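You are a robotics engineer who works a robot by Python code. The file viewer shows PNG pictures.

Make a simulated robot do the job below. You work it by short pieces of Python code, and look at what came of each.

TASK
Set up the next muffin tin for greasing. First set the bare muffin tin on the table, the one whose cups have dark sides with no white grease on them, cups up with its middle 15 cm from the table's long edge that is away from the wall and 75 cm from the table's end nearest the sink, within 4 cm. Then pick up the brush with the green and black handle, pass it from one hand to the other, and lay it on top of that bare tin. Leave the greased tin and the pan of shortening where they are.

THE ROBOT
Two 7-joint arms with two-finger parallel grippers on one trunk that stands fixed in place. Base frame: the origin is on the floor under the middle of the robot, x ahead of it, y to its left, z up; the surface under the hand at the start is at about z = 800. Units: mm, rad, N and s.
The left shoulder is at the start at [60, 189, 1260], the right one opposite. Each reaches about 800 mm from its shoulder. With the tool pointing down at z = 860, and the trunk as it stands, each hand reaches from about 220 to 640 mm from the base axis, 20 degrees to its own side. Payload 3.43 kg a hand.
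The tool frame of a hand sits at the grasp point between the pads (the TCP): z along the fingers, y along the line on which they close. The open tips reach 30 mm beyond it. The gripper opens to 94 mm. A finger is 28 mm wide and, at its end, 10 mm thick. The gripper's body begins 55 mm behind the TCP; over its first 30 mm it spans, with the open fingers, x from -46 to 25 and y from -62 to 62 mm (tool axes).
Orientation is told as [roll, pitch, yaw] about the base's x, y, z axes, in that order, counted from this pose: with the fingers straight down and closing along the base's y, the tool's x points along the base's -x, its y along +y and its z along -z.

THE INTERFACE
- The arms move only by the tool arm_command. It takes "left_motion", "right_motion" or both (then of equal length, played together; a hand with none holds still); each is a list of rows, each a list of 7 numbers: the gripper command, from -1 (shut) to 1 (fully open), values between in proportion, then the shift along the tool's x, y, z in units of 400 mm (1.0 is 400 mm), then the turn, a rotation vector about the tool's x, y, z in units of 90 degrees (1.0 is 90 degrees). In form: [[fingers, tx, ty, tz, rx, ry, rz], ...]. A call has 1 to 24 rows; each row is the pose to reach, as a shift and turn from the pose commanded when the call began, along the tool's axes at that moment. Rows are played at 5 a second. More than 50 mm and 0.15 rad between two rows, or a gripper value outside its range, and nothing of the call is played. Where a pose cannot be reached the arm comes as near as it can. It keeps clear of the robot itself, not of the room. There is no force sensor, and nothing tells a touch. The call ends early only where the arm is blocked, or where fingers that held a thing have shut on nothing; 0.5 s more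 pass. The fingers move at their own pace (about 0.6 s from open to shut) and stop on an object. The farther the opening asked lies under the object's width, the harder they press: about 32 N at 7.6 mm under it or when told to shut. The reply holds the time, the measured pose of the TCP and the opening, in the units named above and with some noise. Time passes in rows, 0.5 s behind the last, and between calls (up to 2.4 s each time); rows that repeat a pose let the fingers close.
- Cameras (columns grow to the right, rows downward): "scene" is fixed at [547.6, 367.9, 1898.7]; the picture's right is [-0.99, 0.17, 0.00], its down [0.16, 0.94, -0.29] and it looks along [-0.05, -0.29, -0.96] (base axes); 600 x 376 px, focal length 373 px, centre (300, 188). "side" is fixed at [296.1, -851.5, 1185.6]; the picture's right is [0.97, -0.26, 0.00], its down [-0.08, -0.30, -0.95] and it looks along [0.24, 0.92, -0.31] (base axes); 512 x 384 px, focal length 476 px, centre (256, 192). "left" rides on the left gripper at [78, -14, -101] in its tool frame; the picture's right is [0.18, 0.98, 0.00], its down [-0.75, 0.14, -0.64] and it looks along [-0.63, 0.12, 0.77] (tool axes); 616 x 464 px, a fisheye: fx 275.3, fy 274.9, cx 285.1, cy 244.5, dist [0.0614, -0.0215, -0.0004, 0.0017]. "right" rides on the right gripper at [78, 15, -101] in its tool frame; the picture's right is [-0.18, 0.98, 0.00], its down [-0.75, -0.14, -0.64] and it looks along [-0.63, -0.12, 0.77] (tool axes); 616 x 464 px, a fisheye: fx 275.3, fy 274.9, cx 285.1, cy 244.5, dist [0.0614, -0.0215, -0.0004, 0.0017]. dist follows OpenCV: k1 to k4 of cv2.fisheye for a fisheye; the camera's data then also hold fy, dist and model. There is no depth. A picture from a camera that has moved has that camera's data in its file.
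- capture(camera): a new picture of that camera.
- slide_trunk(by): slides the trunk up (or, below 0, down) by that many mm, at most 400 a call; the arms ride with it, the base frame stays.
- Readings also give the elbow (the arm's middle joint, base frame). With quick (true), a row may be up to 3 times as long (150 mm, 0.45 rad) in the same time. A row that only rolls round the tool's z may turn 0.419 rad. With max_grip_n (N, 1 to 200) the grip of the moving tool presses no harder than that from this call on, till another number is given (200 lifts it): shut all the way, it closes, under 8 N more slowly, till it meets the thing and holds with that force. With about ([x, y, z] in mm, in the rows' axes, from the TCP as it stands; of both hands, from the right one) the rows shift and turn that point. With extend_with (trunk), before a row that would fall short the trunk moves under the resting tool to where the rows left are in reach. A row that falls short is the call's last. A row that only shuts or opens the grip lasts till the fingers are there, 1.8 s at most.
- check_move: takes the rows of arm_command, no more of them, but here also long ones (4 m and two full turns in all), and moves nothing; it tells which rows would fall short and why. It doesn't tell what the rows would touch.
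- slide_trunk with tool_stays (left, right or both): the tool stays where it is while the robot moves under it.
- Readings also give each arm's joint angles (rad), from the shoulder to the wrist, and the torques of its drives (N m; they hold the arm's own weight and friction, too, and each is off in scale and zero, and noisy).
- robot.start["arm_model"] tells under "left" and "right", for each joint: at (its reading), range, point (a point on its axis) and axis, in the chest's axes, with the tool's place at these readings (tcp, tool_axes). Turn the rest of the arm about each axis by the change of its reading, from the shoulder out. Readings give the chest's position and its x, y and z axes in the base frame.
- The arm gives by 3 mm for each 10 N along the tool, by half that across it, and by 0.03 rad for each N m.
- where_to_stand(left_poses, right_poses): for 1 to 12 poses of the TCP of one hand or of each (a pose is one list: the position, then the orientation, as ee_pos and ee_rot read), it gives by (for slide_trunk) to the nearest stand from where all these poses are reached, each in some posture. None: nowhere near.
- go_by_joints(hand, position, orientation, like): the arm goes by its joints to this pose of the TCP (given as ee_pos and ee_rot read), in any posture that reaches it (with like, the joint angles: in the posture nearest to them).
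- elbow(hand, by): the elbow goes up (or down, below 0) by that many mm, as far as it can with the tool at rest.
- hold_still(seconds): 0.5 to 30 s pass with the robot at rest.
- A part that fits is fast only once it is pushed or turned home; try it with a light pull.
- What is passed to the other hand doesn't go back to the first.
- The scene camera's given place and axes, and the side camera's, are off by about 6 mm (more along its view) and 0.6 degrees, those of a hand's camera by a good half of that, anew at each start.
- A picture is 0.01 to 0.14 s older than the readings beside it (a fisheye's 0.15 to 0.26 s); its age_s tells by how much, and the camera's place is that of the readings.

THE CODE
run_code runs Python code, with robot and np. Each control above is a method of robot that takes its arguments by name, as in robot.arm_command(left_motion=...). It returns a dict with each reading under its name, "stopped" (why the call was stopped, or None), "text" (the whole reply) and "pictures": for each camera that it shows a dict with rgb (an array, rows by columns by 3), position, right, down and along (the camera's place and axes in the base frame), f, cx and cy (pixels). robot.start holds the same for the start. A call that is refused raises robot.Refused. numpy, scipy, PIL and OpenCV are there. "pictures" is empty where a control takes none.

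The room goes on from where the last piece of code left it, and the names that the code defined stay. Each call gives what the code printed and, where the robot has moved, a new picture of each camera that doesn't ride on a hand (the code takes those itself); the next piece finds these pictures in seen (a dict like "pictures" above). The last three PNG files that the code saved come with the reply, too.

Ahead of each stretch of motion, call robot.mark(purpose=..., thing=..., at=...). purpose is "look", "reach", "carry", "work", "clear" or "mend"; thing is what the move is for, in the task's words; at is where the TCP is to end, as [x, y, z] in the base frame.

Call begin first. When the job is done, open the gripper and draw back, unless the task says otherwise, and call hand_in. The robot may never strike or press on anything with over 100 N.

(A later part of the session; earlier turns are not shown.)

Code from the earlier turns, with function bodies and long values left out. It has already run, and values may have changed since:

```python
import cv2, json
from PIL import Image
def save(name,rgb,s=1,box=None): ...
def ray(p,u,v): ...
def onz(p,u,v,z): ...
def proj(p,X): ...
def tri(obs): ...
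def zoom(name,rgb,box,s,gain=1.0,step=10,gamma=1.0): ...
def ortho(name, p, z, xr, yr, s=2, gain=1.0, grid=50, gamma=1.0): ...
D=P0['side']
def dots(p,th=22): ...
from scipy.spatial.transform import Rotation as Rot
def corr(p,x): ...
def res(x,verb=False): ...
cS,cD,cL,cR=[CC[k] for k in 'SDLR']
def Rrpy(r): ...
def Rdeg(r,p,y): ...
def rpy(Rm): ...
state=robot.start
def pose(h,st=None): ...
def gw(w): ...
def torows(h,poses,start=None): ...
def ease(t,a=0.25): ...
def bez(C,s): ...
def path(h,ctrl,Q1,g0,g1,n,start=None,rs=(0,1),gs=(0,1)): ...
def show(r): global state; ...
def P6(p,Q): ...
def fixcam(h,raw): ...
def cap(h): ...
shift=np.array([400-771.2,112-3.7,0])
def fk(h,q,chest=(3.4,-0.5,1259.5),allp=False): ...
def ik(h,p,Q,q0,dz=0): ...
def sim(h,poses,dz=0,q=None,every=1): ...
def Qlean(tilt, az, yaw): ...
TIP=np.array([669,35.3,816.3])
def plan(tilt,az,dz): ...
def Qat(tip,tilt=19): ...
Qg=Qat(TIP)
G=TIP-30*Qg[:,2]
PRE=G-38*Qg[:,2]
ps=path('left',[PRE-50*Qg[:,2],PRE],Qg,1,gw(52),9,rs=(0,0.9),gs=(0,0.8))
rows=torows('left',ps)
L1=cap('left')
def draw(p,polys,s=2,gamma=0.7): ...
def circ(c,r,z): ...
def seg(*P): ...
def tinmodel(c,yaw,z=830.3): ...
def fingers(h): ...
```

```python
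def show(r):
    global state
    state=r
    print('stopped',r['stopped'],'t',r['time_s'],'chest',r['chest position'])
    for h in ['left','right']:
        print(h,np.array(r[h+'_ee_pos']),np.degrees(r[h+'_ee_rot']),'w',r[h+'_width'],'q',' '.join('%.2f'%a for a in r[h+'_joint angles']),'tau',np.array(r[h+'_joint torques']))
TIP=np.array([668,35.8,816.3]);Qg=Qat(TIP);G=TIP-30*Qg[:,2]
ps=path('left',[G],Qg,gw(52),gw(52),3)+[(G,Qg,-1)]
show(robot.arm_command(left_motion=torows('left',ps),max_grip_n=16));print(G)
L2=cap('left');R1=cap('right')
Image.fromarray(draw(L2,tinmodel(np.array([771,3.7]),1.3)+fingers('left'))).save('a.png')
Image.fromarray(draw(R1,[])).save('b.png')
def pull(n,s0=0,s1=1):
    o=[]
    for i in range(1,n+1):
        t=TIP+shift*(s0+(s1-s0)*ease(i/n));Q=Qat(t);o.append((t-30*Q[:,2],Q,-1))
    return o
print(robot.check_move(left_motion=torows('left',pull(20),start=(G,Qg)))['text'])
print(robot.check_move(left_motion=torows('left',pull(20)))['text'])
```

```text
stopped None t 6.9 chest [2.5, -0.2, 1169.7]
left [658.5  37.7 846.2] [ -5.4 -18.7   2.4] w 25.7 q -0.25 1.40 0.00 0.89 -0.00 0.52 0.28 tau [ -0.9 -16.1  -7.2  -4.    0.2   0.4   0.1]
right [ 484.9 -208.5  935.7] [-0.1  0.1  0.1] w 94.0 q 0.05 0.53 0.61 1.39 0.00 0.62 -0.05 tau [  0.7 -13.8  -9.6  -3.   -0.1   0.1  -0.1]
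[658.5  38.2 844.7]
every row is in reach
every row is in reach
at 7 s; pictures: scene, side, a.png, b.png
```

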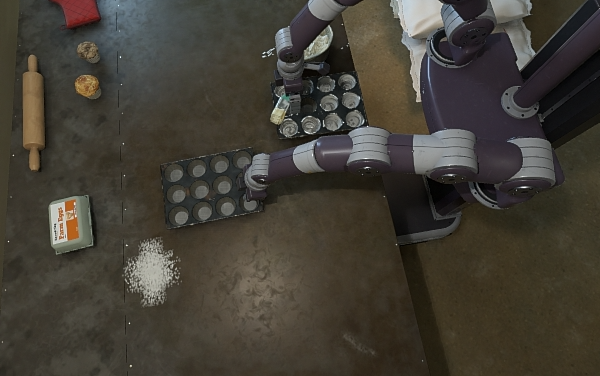

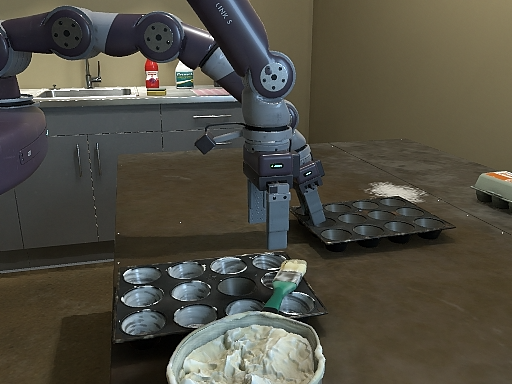

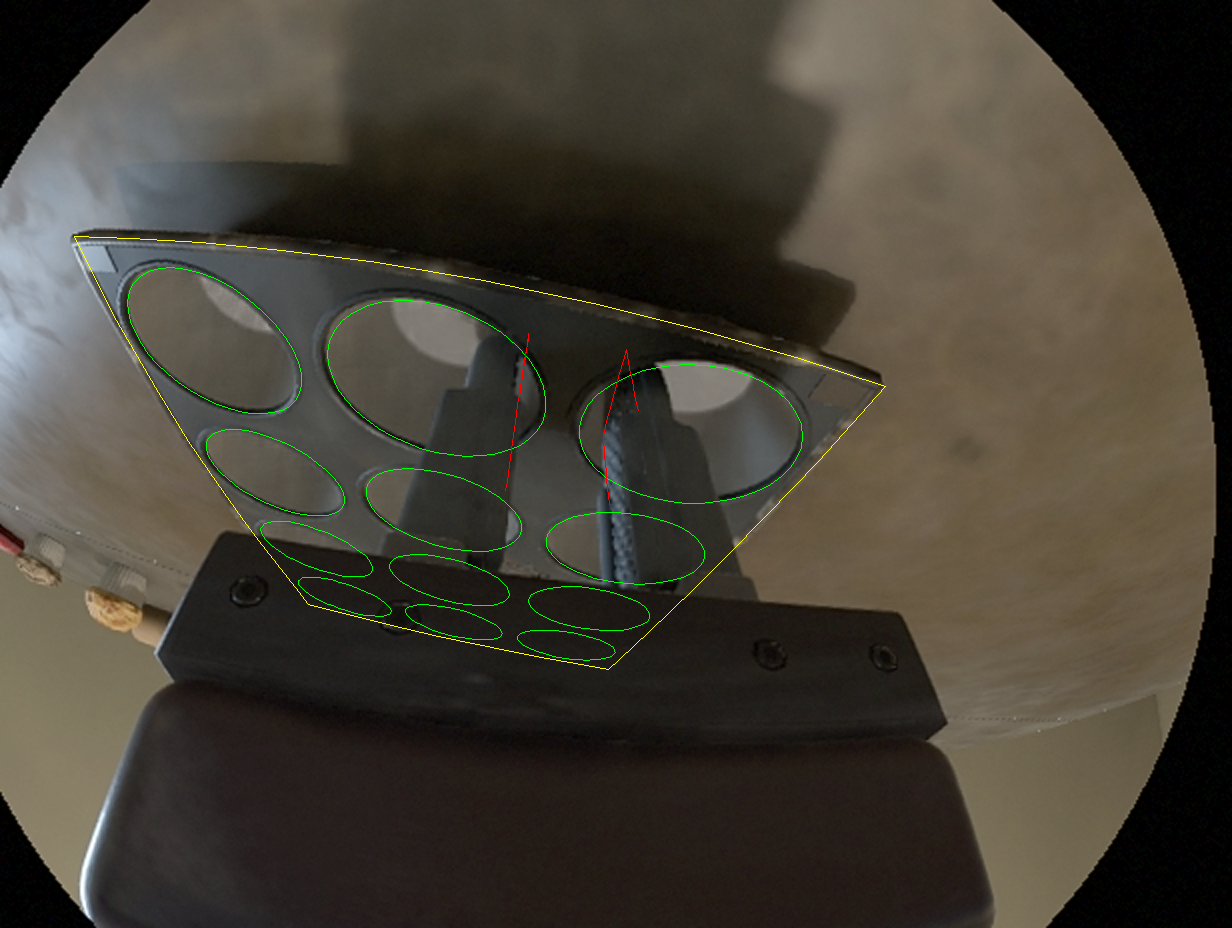

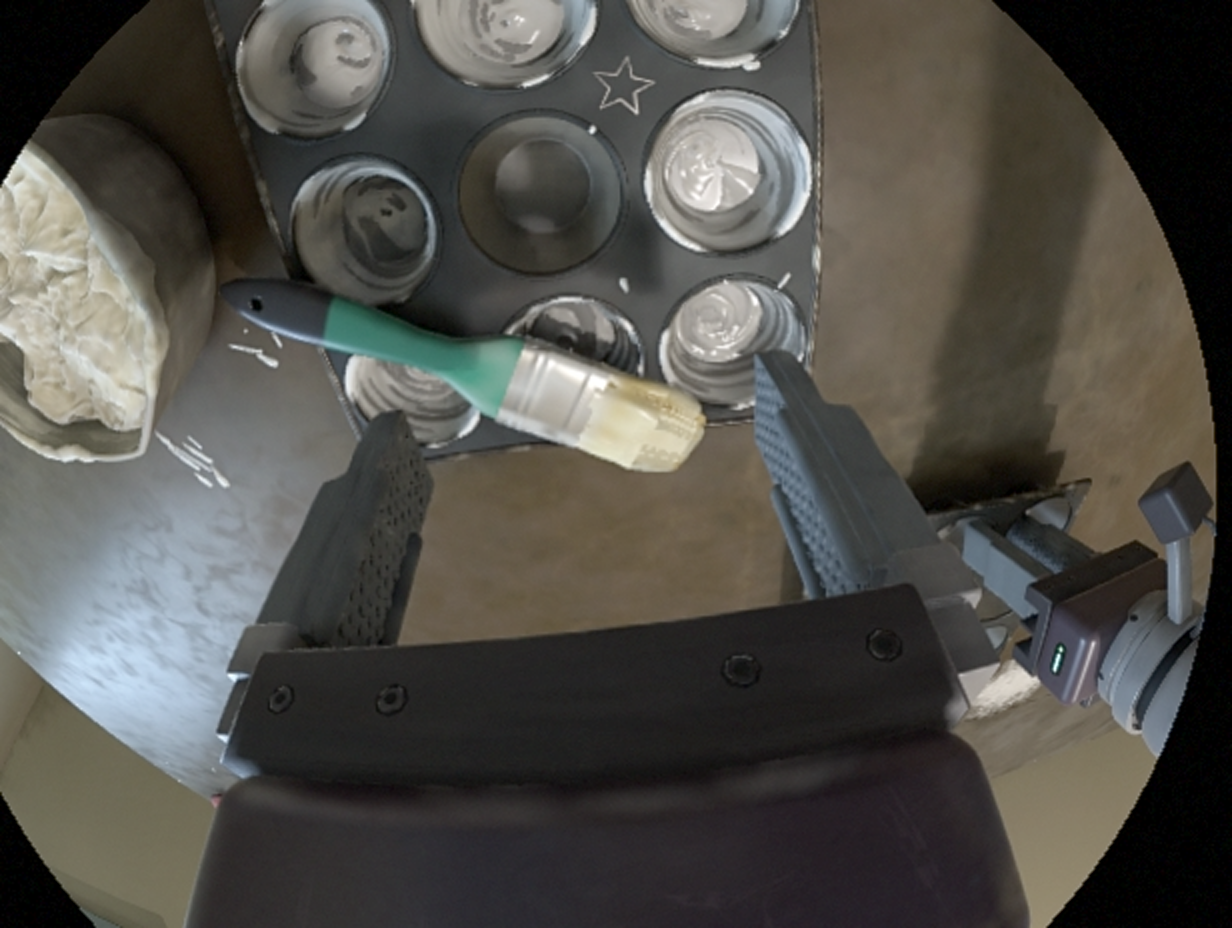

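```python
ps=[(p+[0,0,1.5],Q,g) for p,Q,g in pull(20)]
rows=torows('left',ps,start=(G,Qg))
c=robot.check_move(left_motion=rows)['text'];print(c)
if c.startswith('every'):
    robot.mark(purpose='carry',thing='bare muffin tin',at=list(map(float,ps[-1][0])))
    show(robot.arm_command(left_motion=rows));print(ps[-1][0])
    L3=cap('left');S3=cap('scene');D3=cap('side')
    M=tinmodel(np.array([400,112]),1.3)
    Image.fromarray(draw(L3,M+fingers('left'))).save('a.png')
    Image.fromarray(draw(S3,M,3)).save('b.png')
    Image.fromarray(draw(D3,M,3)).save('c.png')
```

```text
every row is in reach
stopped None t 11.6 chest [1.2, -1.2, 1170.1]
left [288.4 144.2 854.1] [ -4.6 -19.7   2.2] w 15.7 q -0.18 0.61 0.73 2.28 -0.01 -0.83 0.21 tau [0.5 0.1 2.9 4.3 0.2 3.  0. ]
right [ 484.9 -209.   935.6] [0.  0.1 0.1] w 94.0 q 0.05 0.53 0.61 1.38 0.00 0.62 -0.05 tau [  0.6 -13.7  -9.8  -2.6   0.    0.1  -0.1]
[287.2 145.9 846.2]
at 12 s; pictures: scene, side, a.png, b.png, c.png
```

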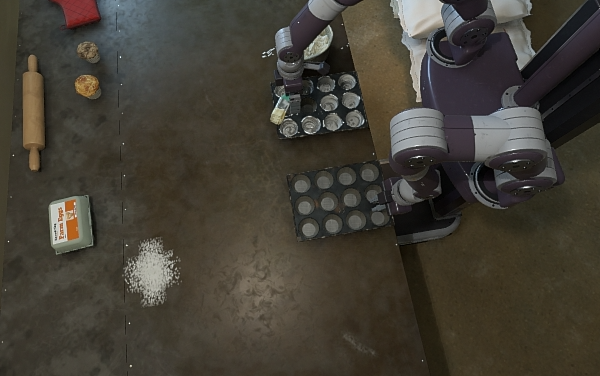

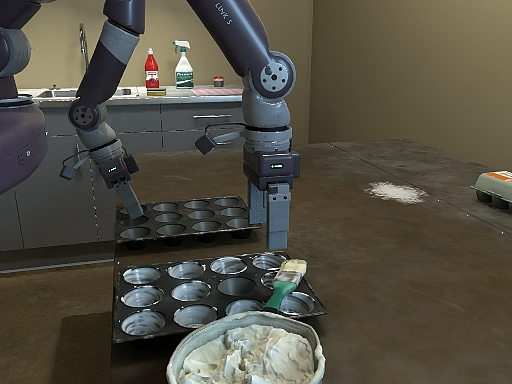

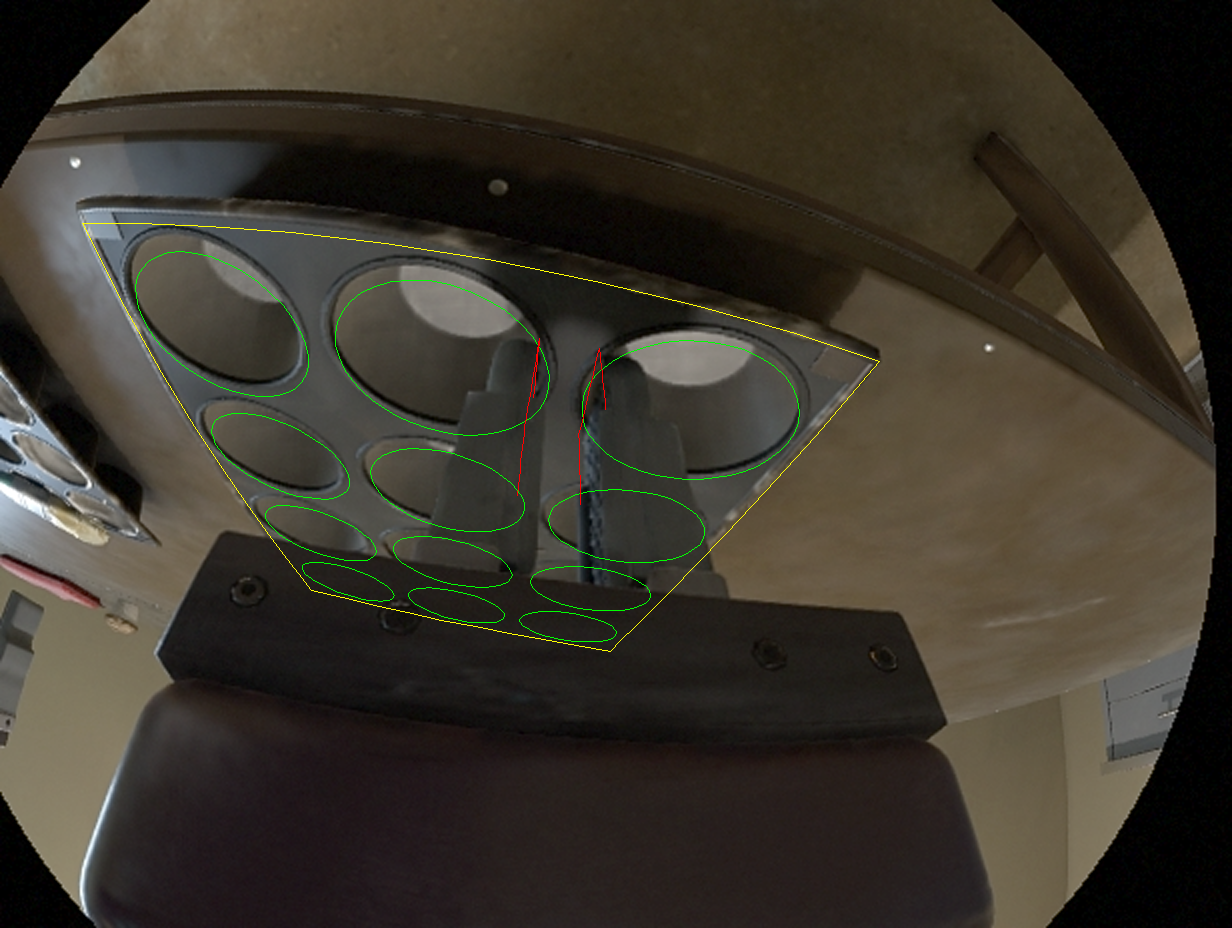

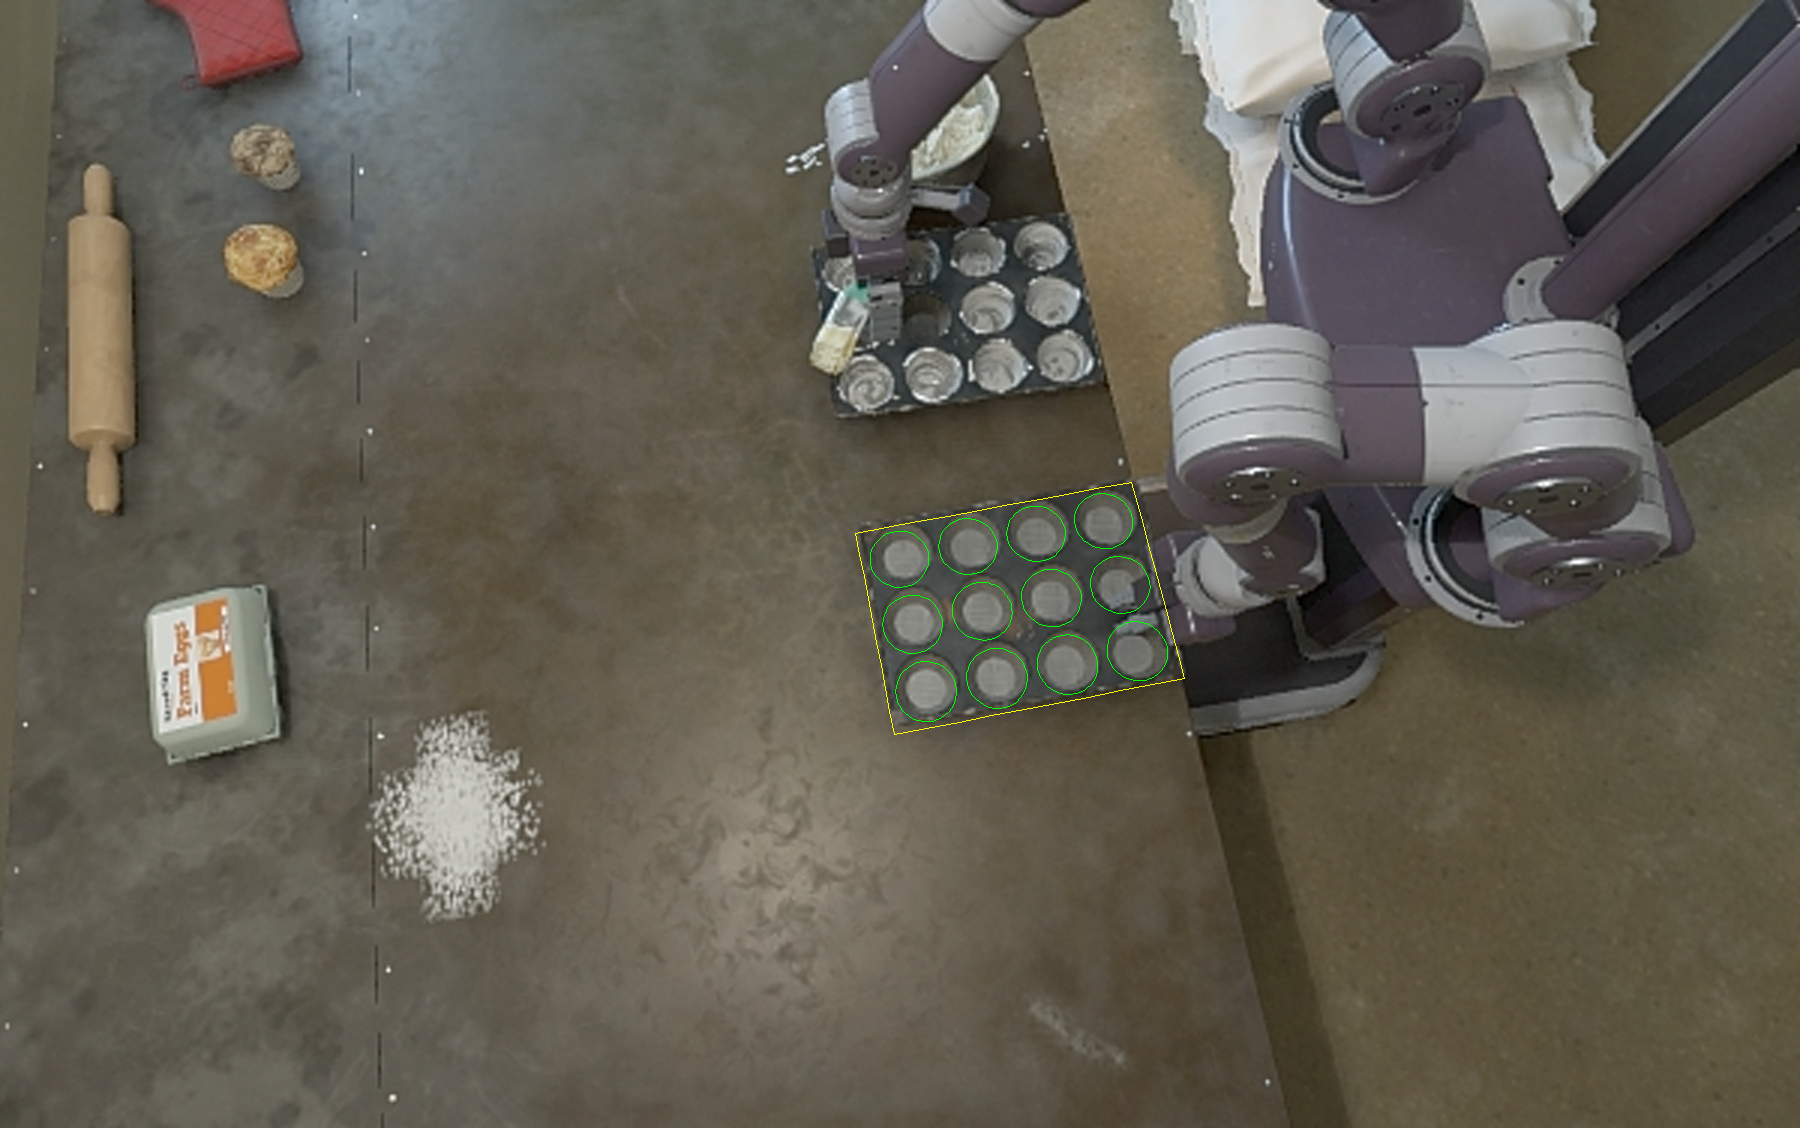

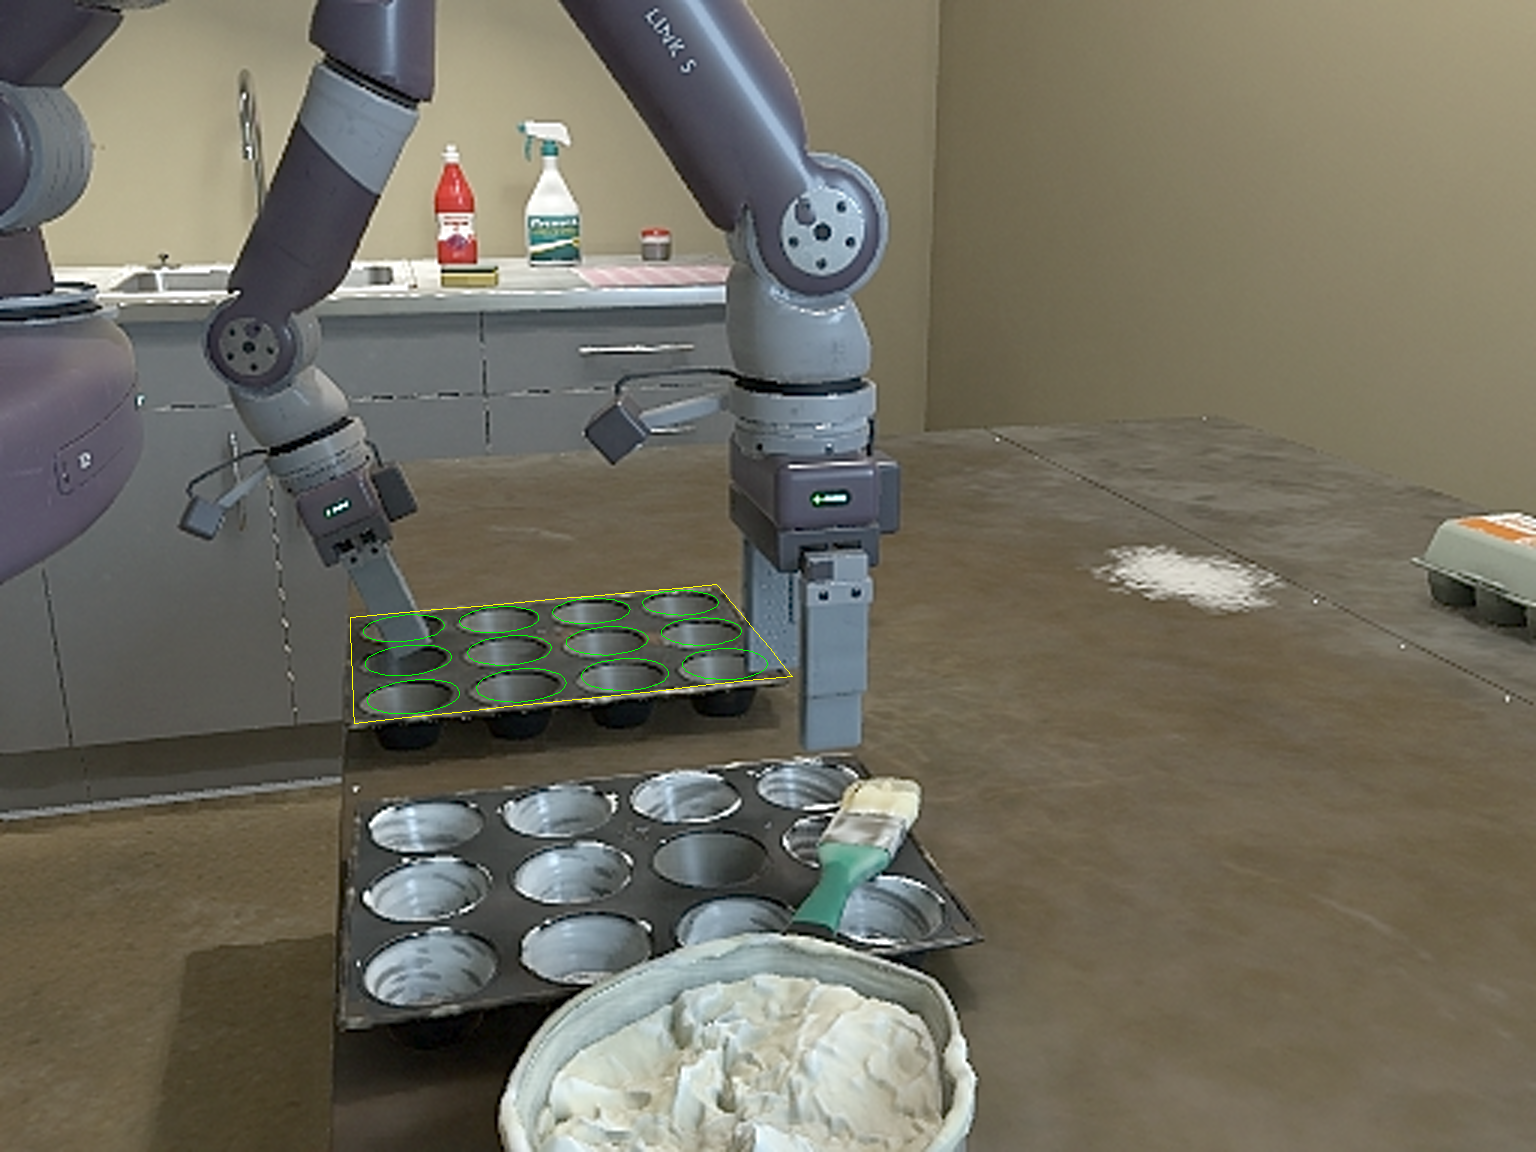

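```python
zoom('a.png',R1['rgb'],(100,120,370,250),6,gamma=0.7)
for n,o in {'hole':[(cR,167.5,120),(R1,127.6,151.5)],'tip':[(cR,152,115),(R1,110,145.5)],'g1':[(cR,304.3,114.3),(R1,311.7,142)],'gb near':[(cR,196.5,119),(R1,166,148),(cD,263.5,306)],'gb far':[(cR,191.5,137),(R1,161,172.5),(cD,278,309)],
 'f near':[(cR,267,134.5),(R1,262,169),(cD,272.3,281)],'f far':[(cR,256.5,164),(R1,247.5,208.5),(cD,295.5,282.5)]}.items(): print(n,tri(o))
print(onz(R1,311.7,142,830.8),onz(R1,296,64.5,830.8))
ortho('b.png',R1,839,(400,600),(-400,-120),5,gamma=0.7,grid=20)
zoom('c.png',np.mean([D['rgb'],D3['rgb'],seen['side']['rgb']],0),(250,250,330,320),14,gamma=0.7)
```

```text
hole (array([ 445.3, -335.4,  835.9]), [0.4, 0.4])
tip (array([ 435.6, -353.8,  830.3]), [0.2, 0.2])
g1 (array([ 476.6, -190.3,  821. ]), [0.5, 0.5])
gb near (array([ 453.1, -300.4,  840.4]), [1.0, 2.7, 2.4])
gb far (array([ 470.7, -312.6,  840.3]), [0.7, 1.8, 1.7])
f near (array([ 487.2, -232.2,  838.3]), [1.0, 2.0, 1.7])
f far (array([ 517.7, -251.1,  841.3]), [0.7, 1.2, 1.6])
[ 473.2 -190.2  830.8] [ 414.4 -192.3  830.8]
at 12 s; pictures: a.png, b.png, c.png
```

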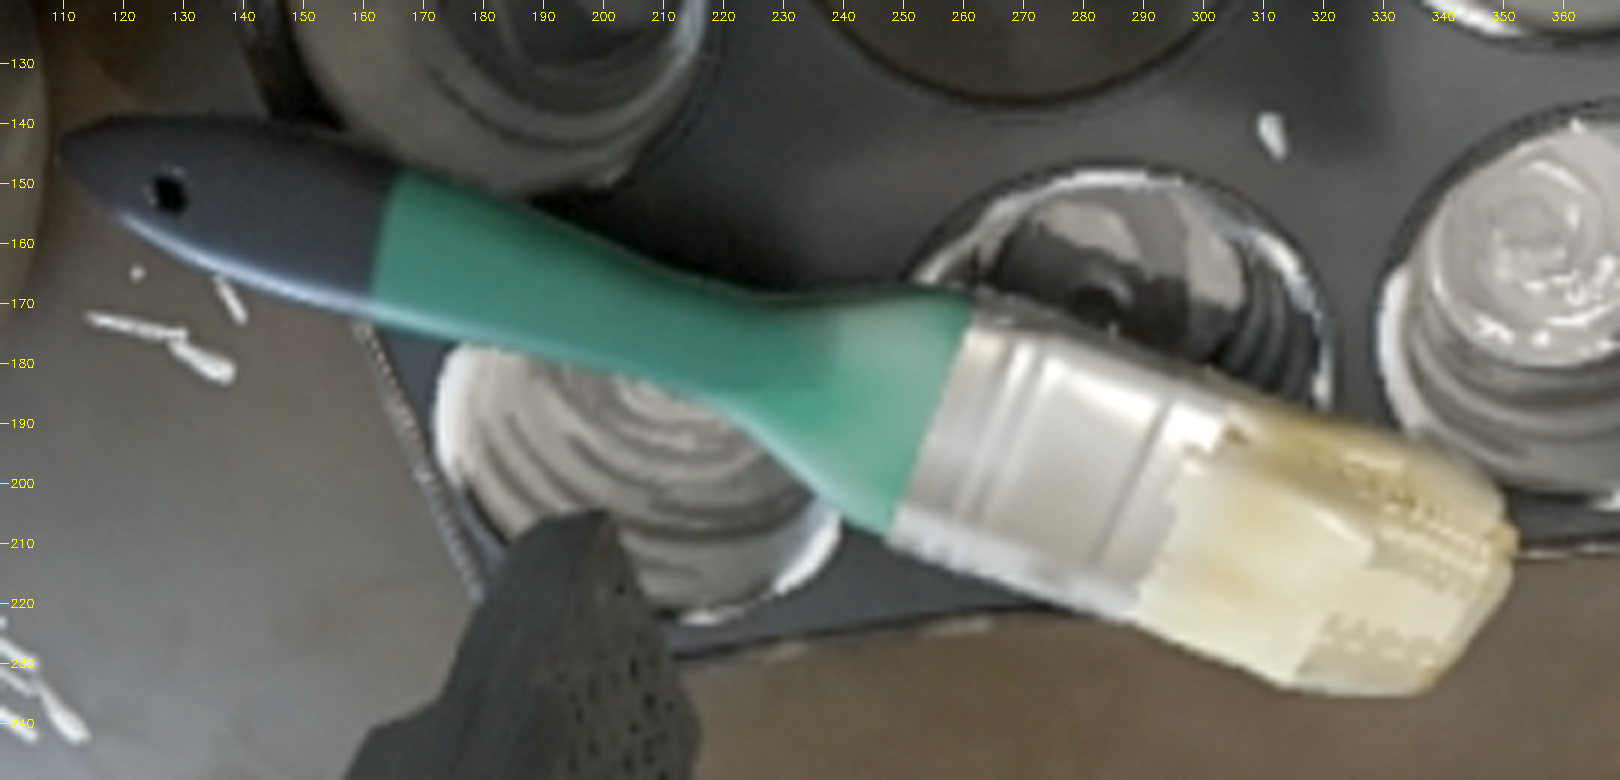

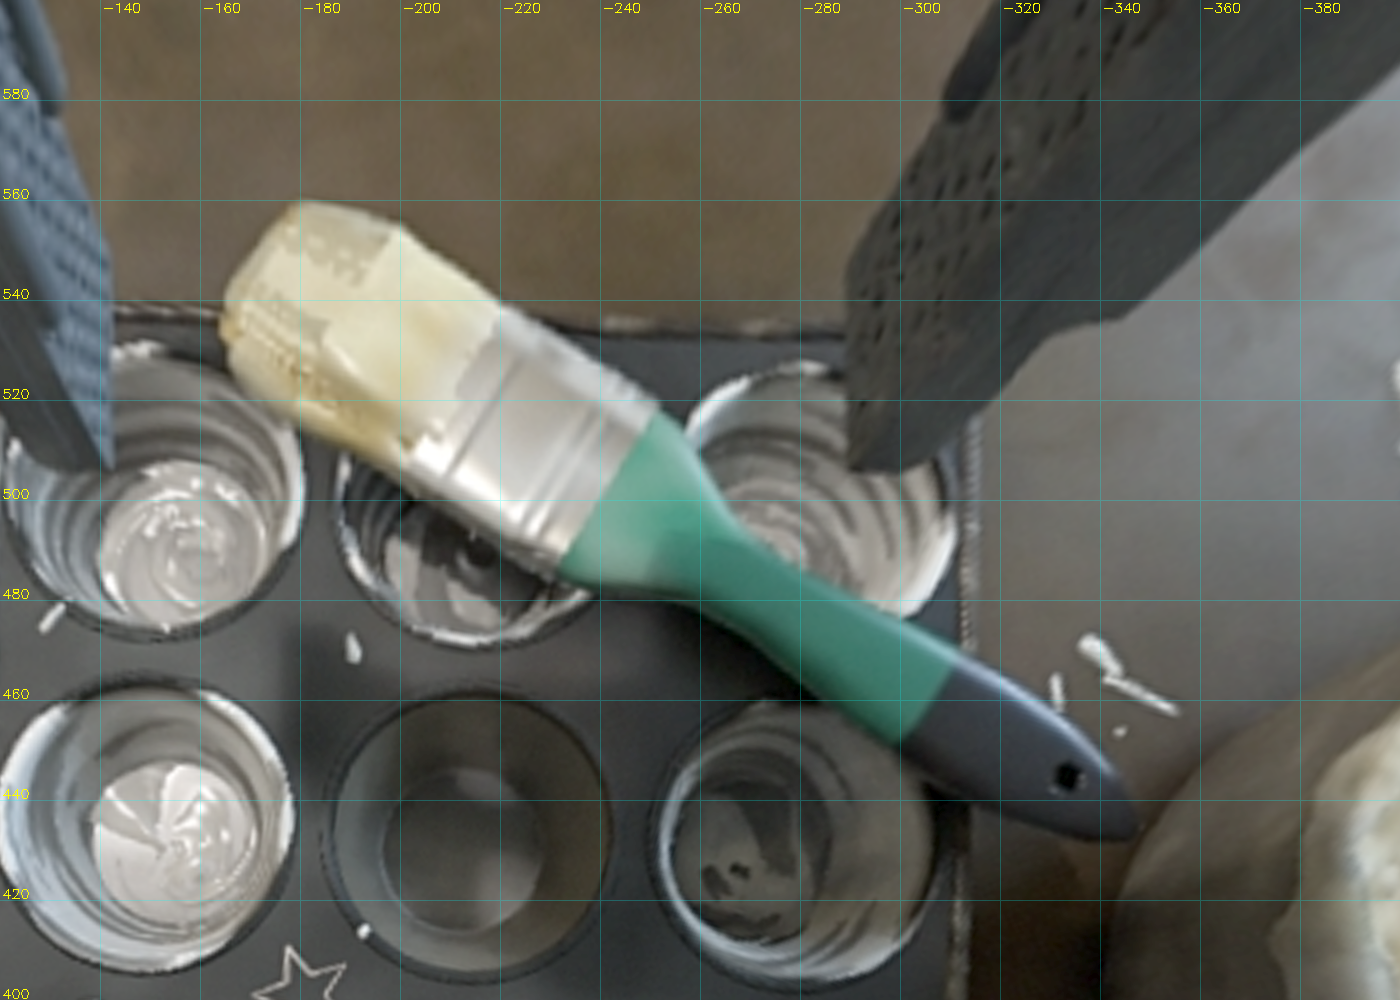

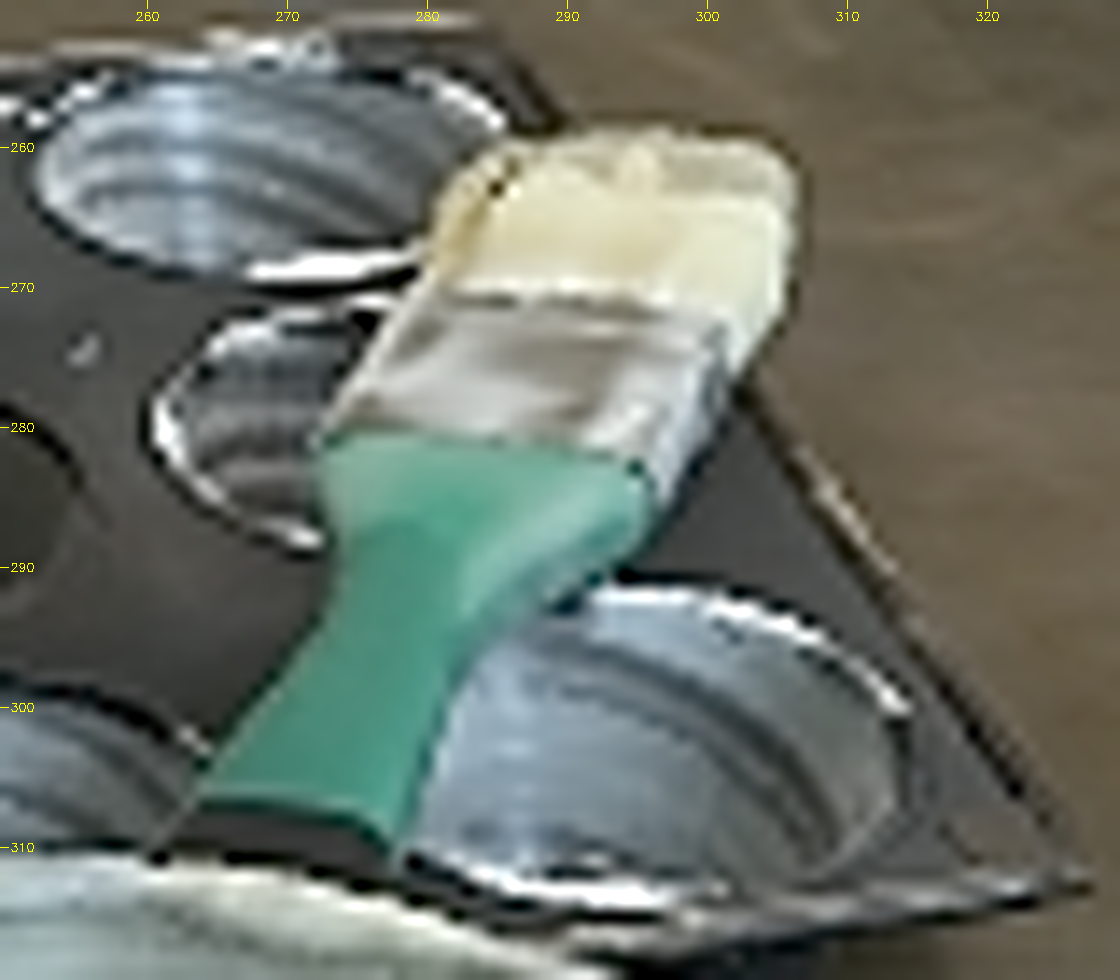

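```python
B0=np.array([435.2,-347.3,0]);baz=57.0;bd=np.array([np.cos(np.radians(baz)),np.sin(np.radians(baz)),0])
sR=45
GR=B0+sR*bd+[0,0,862];QR=Rdeg(0,0,baz)
HR=np.array([430,-70,945.]);QHR=Rdeg(0,0,90)
def leftgrasp(sp,tilt):
    Q=Qlean(tilt,-90,-90);tip=HR+[0,sp,-30+2];return tip-30*Q[:,2],Q
WAIT=np.array([410,120,1000.])
def clearpath(n=14):
    t=TIP+shift;Q=Qat(t);p0=t-30*Q[:,2]+[0,0,3]
    o=[(p0+[0,0,5],Q,gw(40))]
    for i in range(1,n+1):
        s=ease(i/n,0.2);p=bez([p0+[0,0,5],p0+[0,0,70],WAIT+[-70,12,-20],WAIT],s)
        f=np.clip((s-0.1)/0.9,0,1);tl=19*(1-np.clip((s-0.02)/0.7,0,1))
        o.append((p,Qlean(tl,np.degrees(np.arctan2(p[1]-188.6,p[0]-61)),1.3-61.3*f),gw(40+25*f)))
    return (p0,Q),o
st,cp=clearpath()
print(robot.check_move(left_motion=torows('left',cp,start=st))['text'])
sim('left',cp,-90,every=2)
for sp,tilt in [(95,8),(95,12),(95,16),(95,20),(85,12)]:
    GL,QL=leftgrasp(sp,tilt)
    lp=cp+[(GL-60*QL[:,2]+[0,10,0],QL,0.4),(GL-30*QL[:,2],QL,0.4),(GL,QL,0.4),(GL,QL,0.4)]
    rp=[(GR+[0,0,50],QR,0)]*(len(cp)-2)+[(GR,QR,0),(GR+[0,0,50],QR,0)]+[(HR,QHR,0)]*3+[(HR+[0,-40,50],QHR,0)]
    print(sp,tilt,robot.check_move(left_motion=torows('left',lp,start=st),right_motion=torows('right',rp))['text'])
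```

```text
every row is in reach
[287.2 145.9 852.7] -0.19  0.62  0.71  2.28  0.00 -0.80  0.21 err 0.0
[287.8 145.7 865.1] -0.19  0.57  0.68  2.32  0.00 -0.73  0.21 err 0.0
[295.3 143.9 897. ] -0.19  0.46  0.54  2.38  0.00 -0.48  0.05 err 0.0
[311.5 140.  928.7] -0.19  0.39  0.41  2.37  0.00 -0.17 -0.16 err 0.0
[334.9 134.7 956.7] -0.19  0.37  0.29  2.29 -0.00  0.12 -0.36 err 0.0
[364.5 128.5 979.7] -0.20  0.41  0.21  2.17 -0.00  0.36 -0.58 err 0.0
[396.8 122.3 995.7] -0.19  0.45  0.15  2.06 -0.00  0.48 -0.78 err 0.0
[ 410.  120. 1000.] -0.19  0.47  0.13  2.01 -0.00  0.52 -0.85 err 0.0
95 8 every row is in reach
95 12 every row is in reach
95 16 every row is in reach
95 20 every row is in reach
85 12 every row is in reach
at 12 s; pictures: scene, side
```

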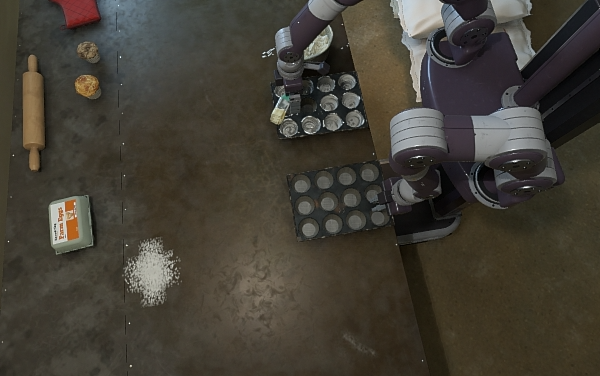

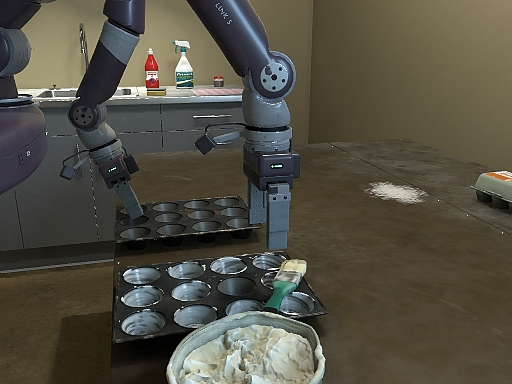

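```python
st,cp=clearpath(12)
rows=torows('left',cp,start=st)
c=robot.check_move(left_motion=rows)['text'];print(c);assert c.startswith('every')
robot.mark(purpose='clear',thing='bare muffin tin',at=list(map(float,WAIT)))
show(robot.arm_command(left_motion=rows))
assert state['stopped'] is None
L4=cap('left')
robot.mark(purpose='reach',thing='brush with the green and black handle',at=list(map(float,GR)))
ps=path('right',[GR+[0,0,70],GR+[0,0,38]],QR,1,gw(46),10)
show(robot.arm_command(right_motion=torows('right',ps)));print(GR)
R2=cap('right')
nb=np.array([-bd[1],bd[0],0])
prof=[(0,0),(6,5),(18,9),(35,10.7),(48,10.3),(75,8),(95,7.3),(105,9.5),(118,16),(127,18),(160,18.5),(190,20),(205,15),(209,0)]
def brushmodel(o,d,n): return [(np.array([o+s*d+w*n for s,w in prof]+[o+s*d-w*n for s,w in prof[::-1]]),(255,0,255))]
def foot(G,Q,w): return [(seg(*[G+Q@np.array(v) for v in [(14,s*w/2,30),(14,s*(w/2+10),30),(-14,s*(w/2+10),30),(-14,s*w/2,30),(14,s*w/2,30)]]),(0,255,255)) for s in (1,-1)]
MG=tinmodel(np.array([401,-215.3]),-1.3)
Image.fromarray(draw(R2,MG+fingers('right')+brushmodel(B0+[0,0,839],bd,nb)+foot(GR,QR,46))).save('a.png')
Image.fromarray(draw(L4,MG+tinmodel(np.array([395,108]),1.3))).save('b.png')
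```

```text
every row is in reach
stopped None t 14.8 chest [2.7, -0.1, 1168.2]
left [408.2 120.4 999.3] [ -0.2  -0.1 -60.1] w 65.6 q -0.19 0.46 0.15 2.02 0.01 0.51 -0.86 tau [  0.2 -11.7  -5.7  -3.3   0.3   0.1   0. ]
right [ 485.2 -208.3  935.7] [-0.1  0.1  0.1] w 94.0 q 0.05 0.52 0.64 1.37 0.00 0.62 -0.05 tau [  0.4 -14.1 -10.1  -2.8  -0.1   0.1  -0.1]
stopped None t 17.9 chest [2.6, -0.5, 1168.2]
left [408.  120.2 999.2] [ -0.1  -0.1 -60. ] w 65.6 q -0.19 0.46 0.15 2.02 0.01 0.51 -0.86 tau [  0.  -11.9  -6.3  -3.2   0.1   0.2  -0.1]
right [ 458.4 -309.9  901.5] [-0.1 -0.2 56.9] w 46.9 q 0.30 0.57 0.68 1.37 0.01 0.53 -1.29 tau [ -0.1 -14.1  -9.4  -2.2  -0.1   0.   -0.1]
[ 459.7 -309.6  862. ]
at 18 s; pictures: scene, side, a.png, b.png
```

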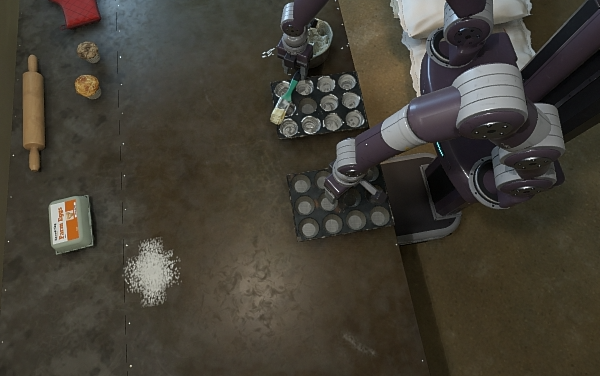

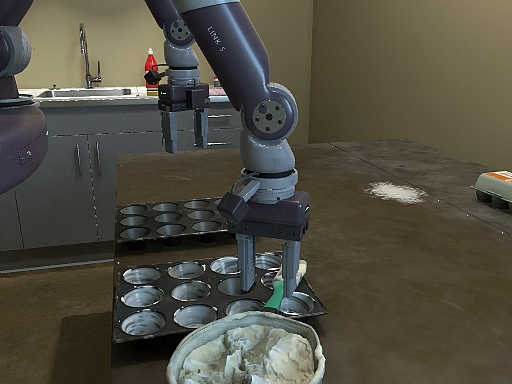

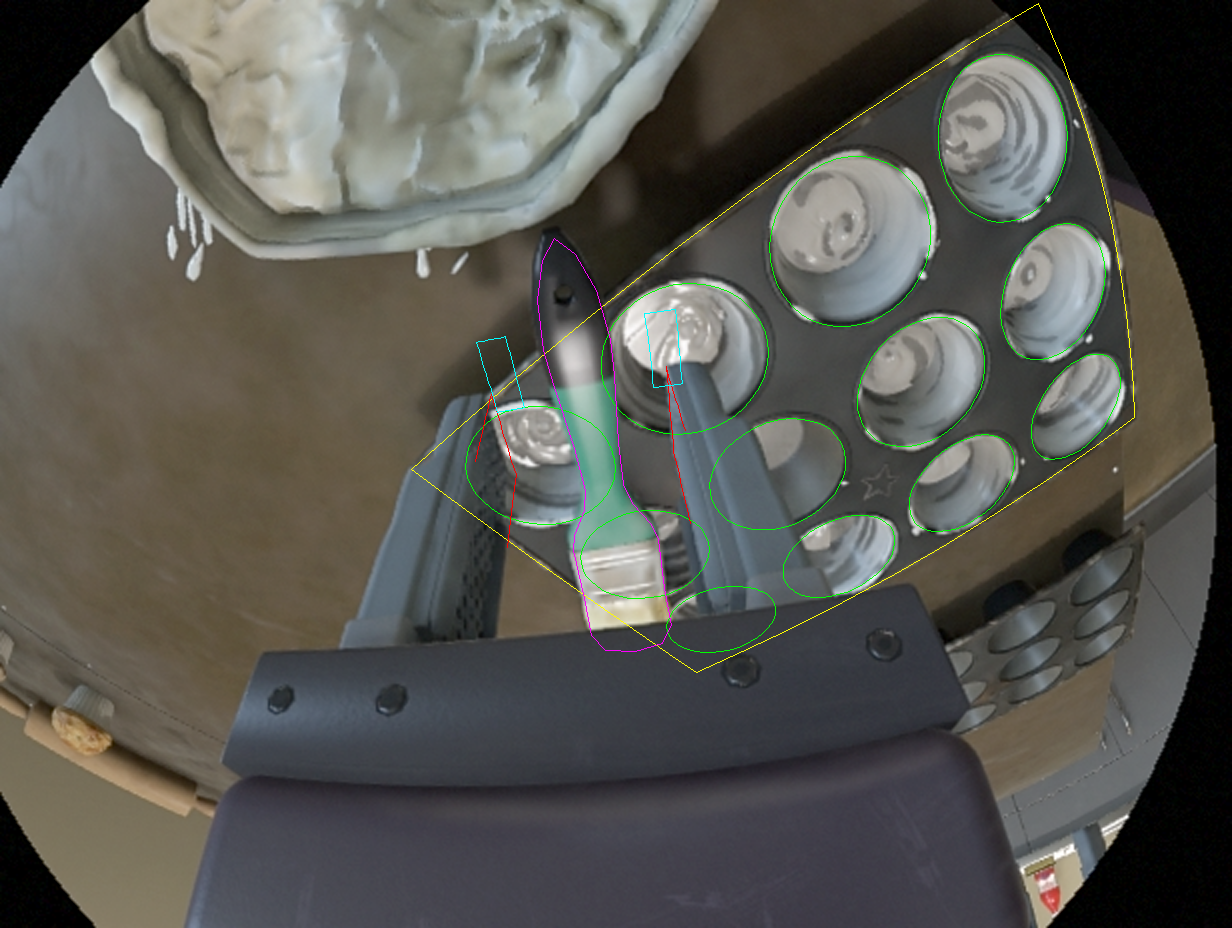

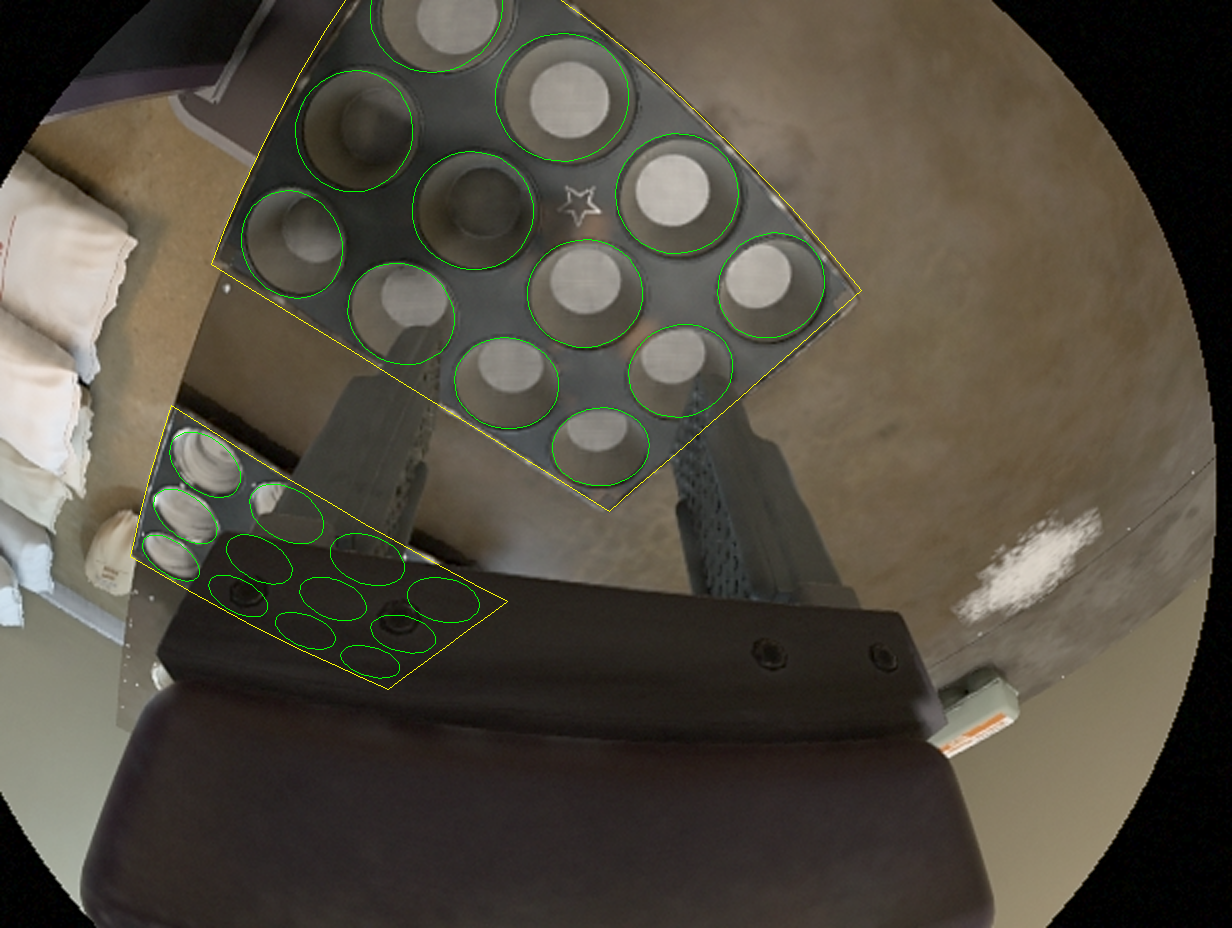

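```python
zoom('a.png',R2['rgb'],(220,100,470,300),6,gamma=0.7)
for n,o in {'hole':[(R2,281.5,146.8),(R1,127.6,151.5),(cR,167.5,120)],'tip':[(R2,276,113.5),(R1,110,145.5),(cR,152,115)],'g3':[(R2,422,241),(R1,296,64.5),(cR,292.8,58.9)],'star':[(R2,439.3,241.3),(R1,311.5,43),(cR,303.5,44)]}.items(): print(n,tri(o))
```

```text
hole (array([ 444.8, -333.1,  839.8]), [0.4, 0.8, 0.4])
tip (array([ 434.5, -349.7,  836.5]), [0.6, 0.6, 0.8])
g3 (array([ 414.8, -192.6,  829.9]), [0.2, 0.5, 0.6])
star (array([ 401.8, -179.8,  829.5]), [0.2, 0.7, 0.5])
at 18 s; pictures: a.png
```

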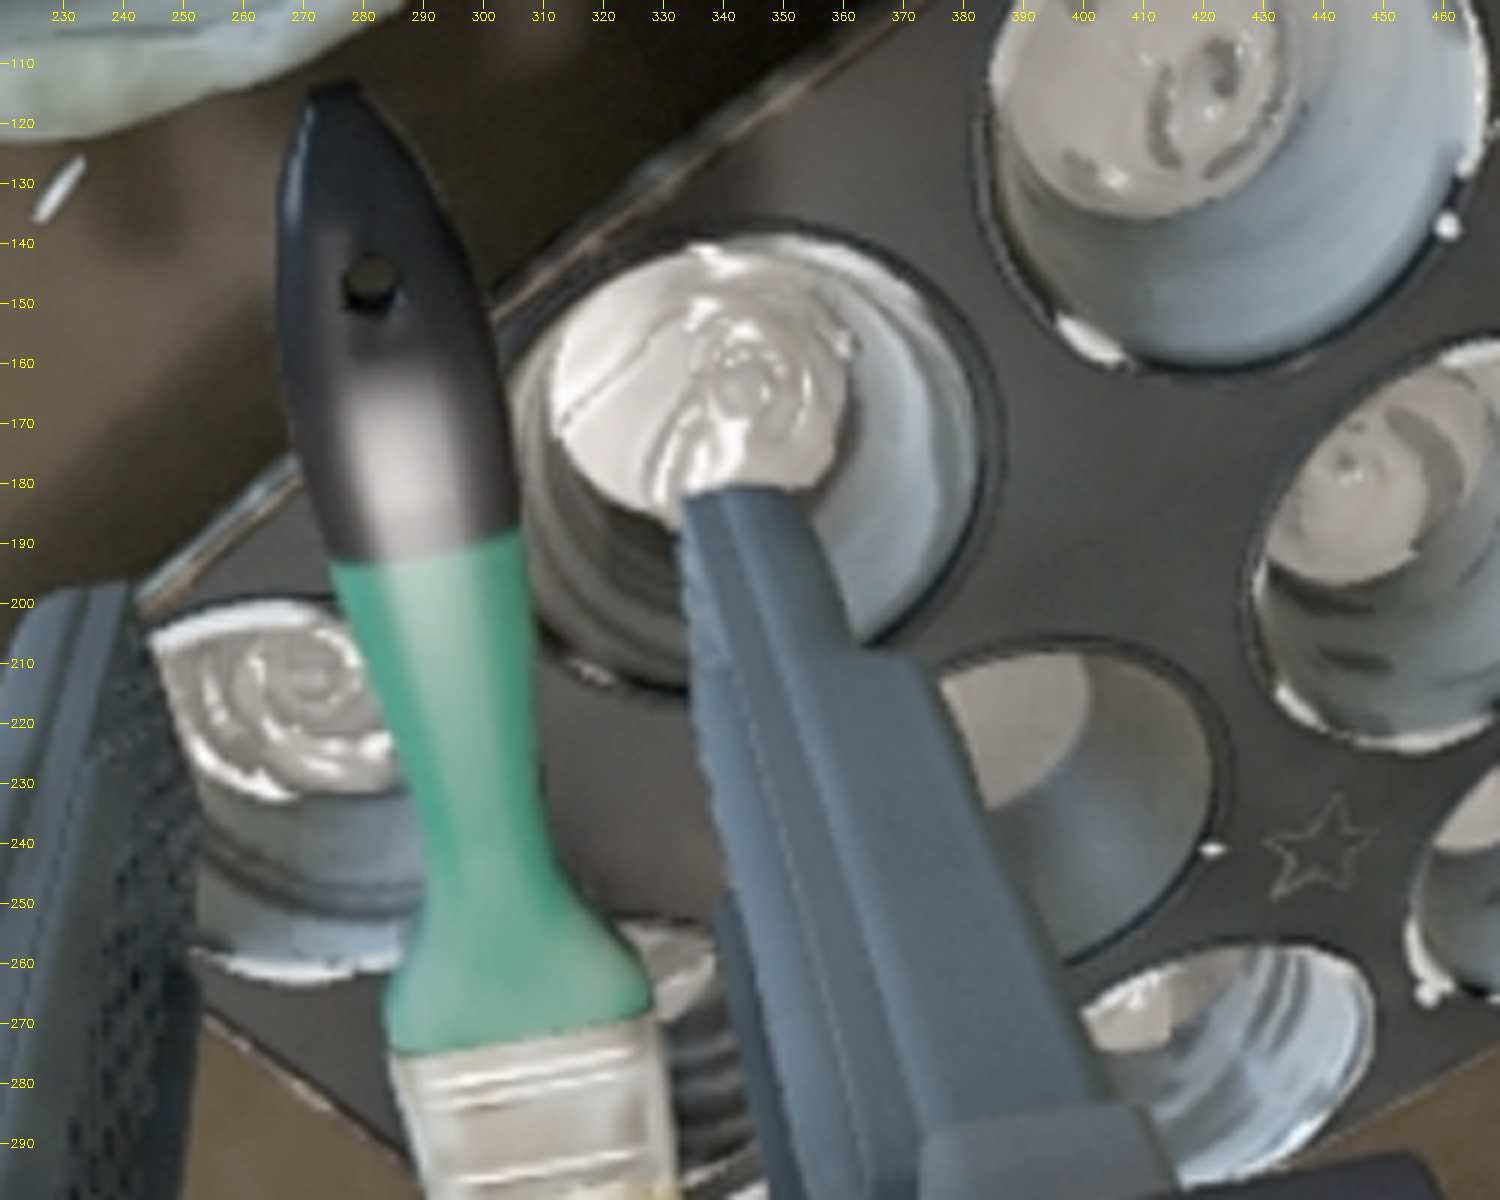

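```python
GR[2]=861.0
ps=path('right',[GR],QR,gw(46),gw(36),4)+[(GR,QR,-1)]
show(robot.arm_command(right_motion=torows('right',ps),max_grip_n=200))
R3=cap('right');D4=cap('side')
stGrasp=state
Image.fromarray(draw(R3,MG+fingers('right')+brushmodel(B0+[0,0,837],bd,nb))).save('a.png')
zoom('b.png',D4['rgb'],(220,230,340,330),9,gamma=0.7)
```

```text
stopped None t 19.4 chest [2.6, -0.5, 1168.2]
left [408.1 120.2 999.2] [ -0.1  -0.1 -60. ] w 65.6 q -0.19 0.46 0.15 2.02 0.01 0.51 -0.86 tau [  0.1 -11.3  -6.6  -3.7   0.1   0.2  -0. ]
right [ 459.9 -309.6  859.9] [ 0.2 -0.2 56.7] w 21.9 q 0.29 0.68 0.69 1.30 0.01 0.47 -1.29 tau [  0.6 -15.2  -9.1  -1.8  -0.1   0.   -0.1]
at 19 s; pictures: scene, side, a.png, b.png
```

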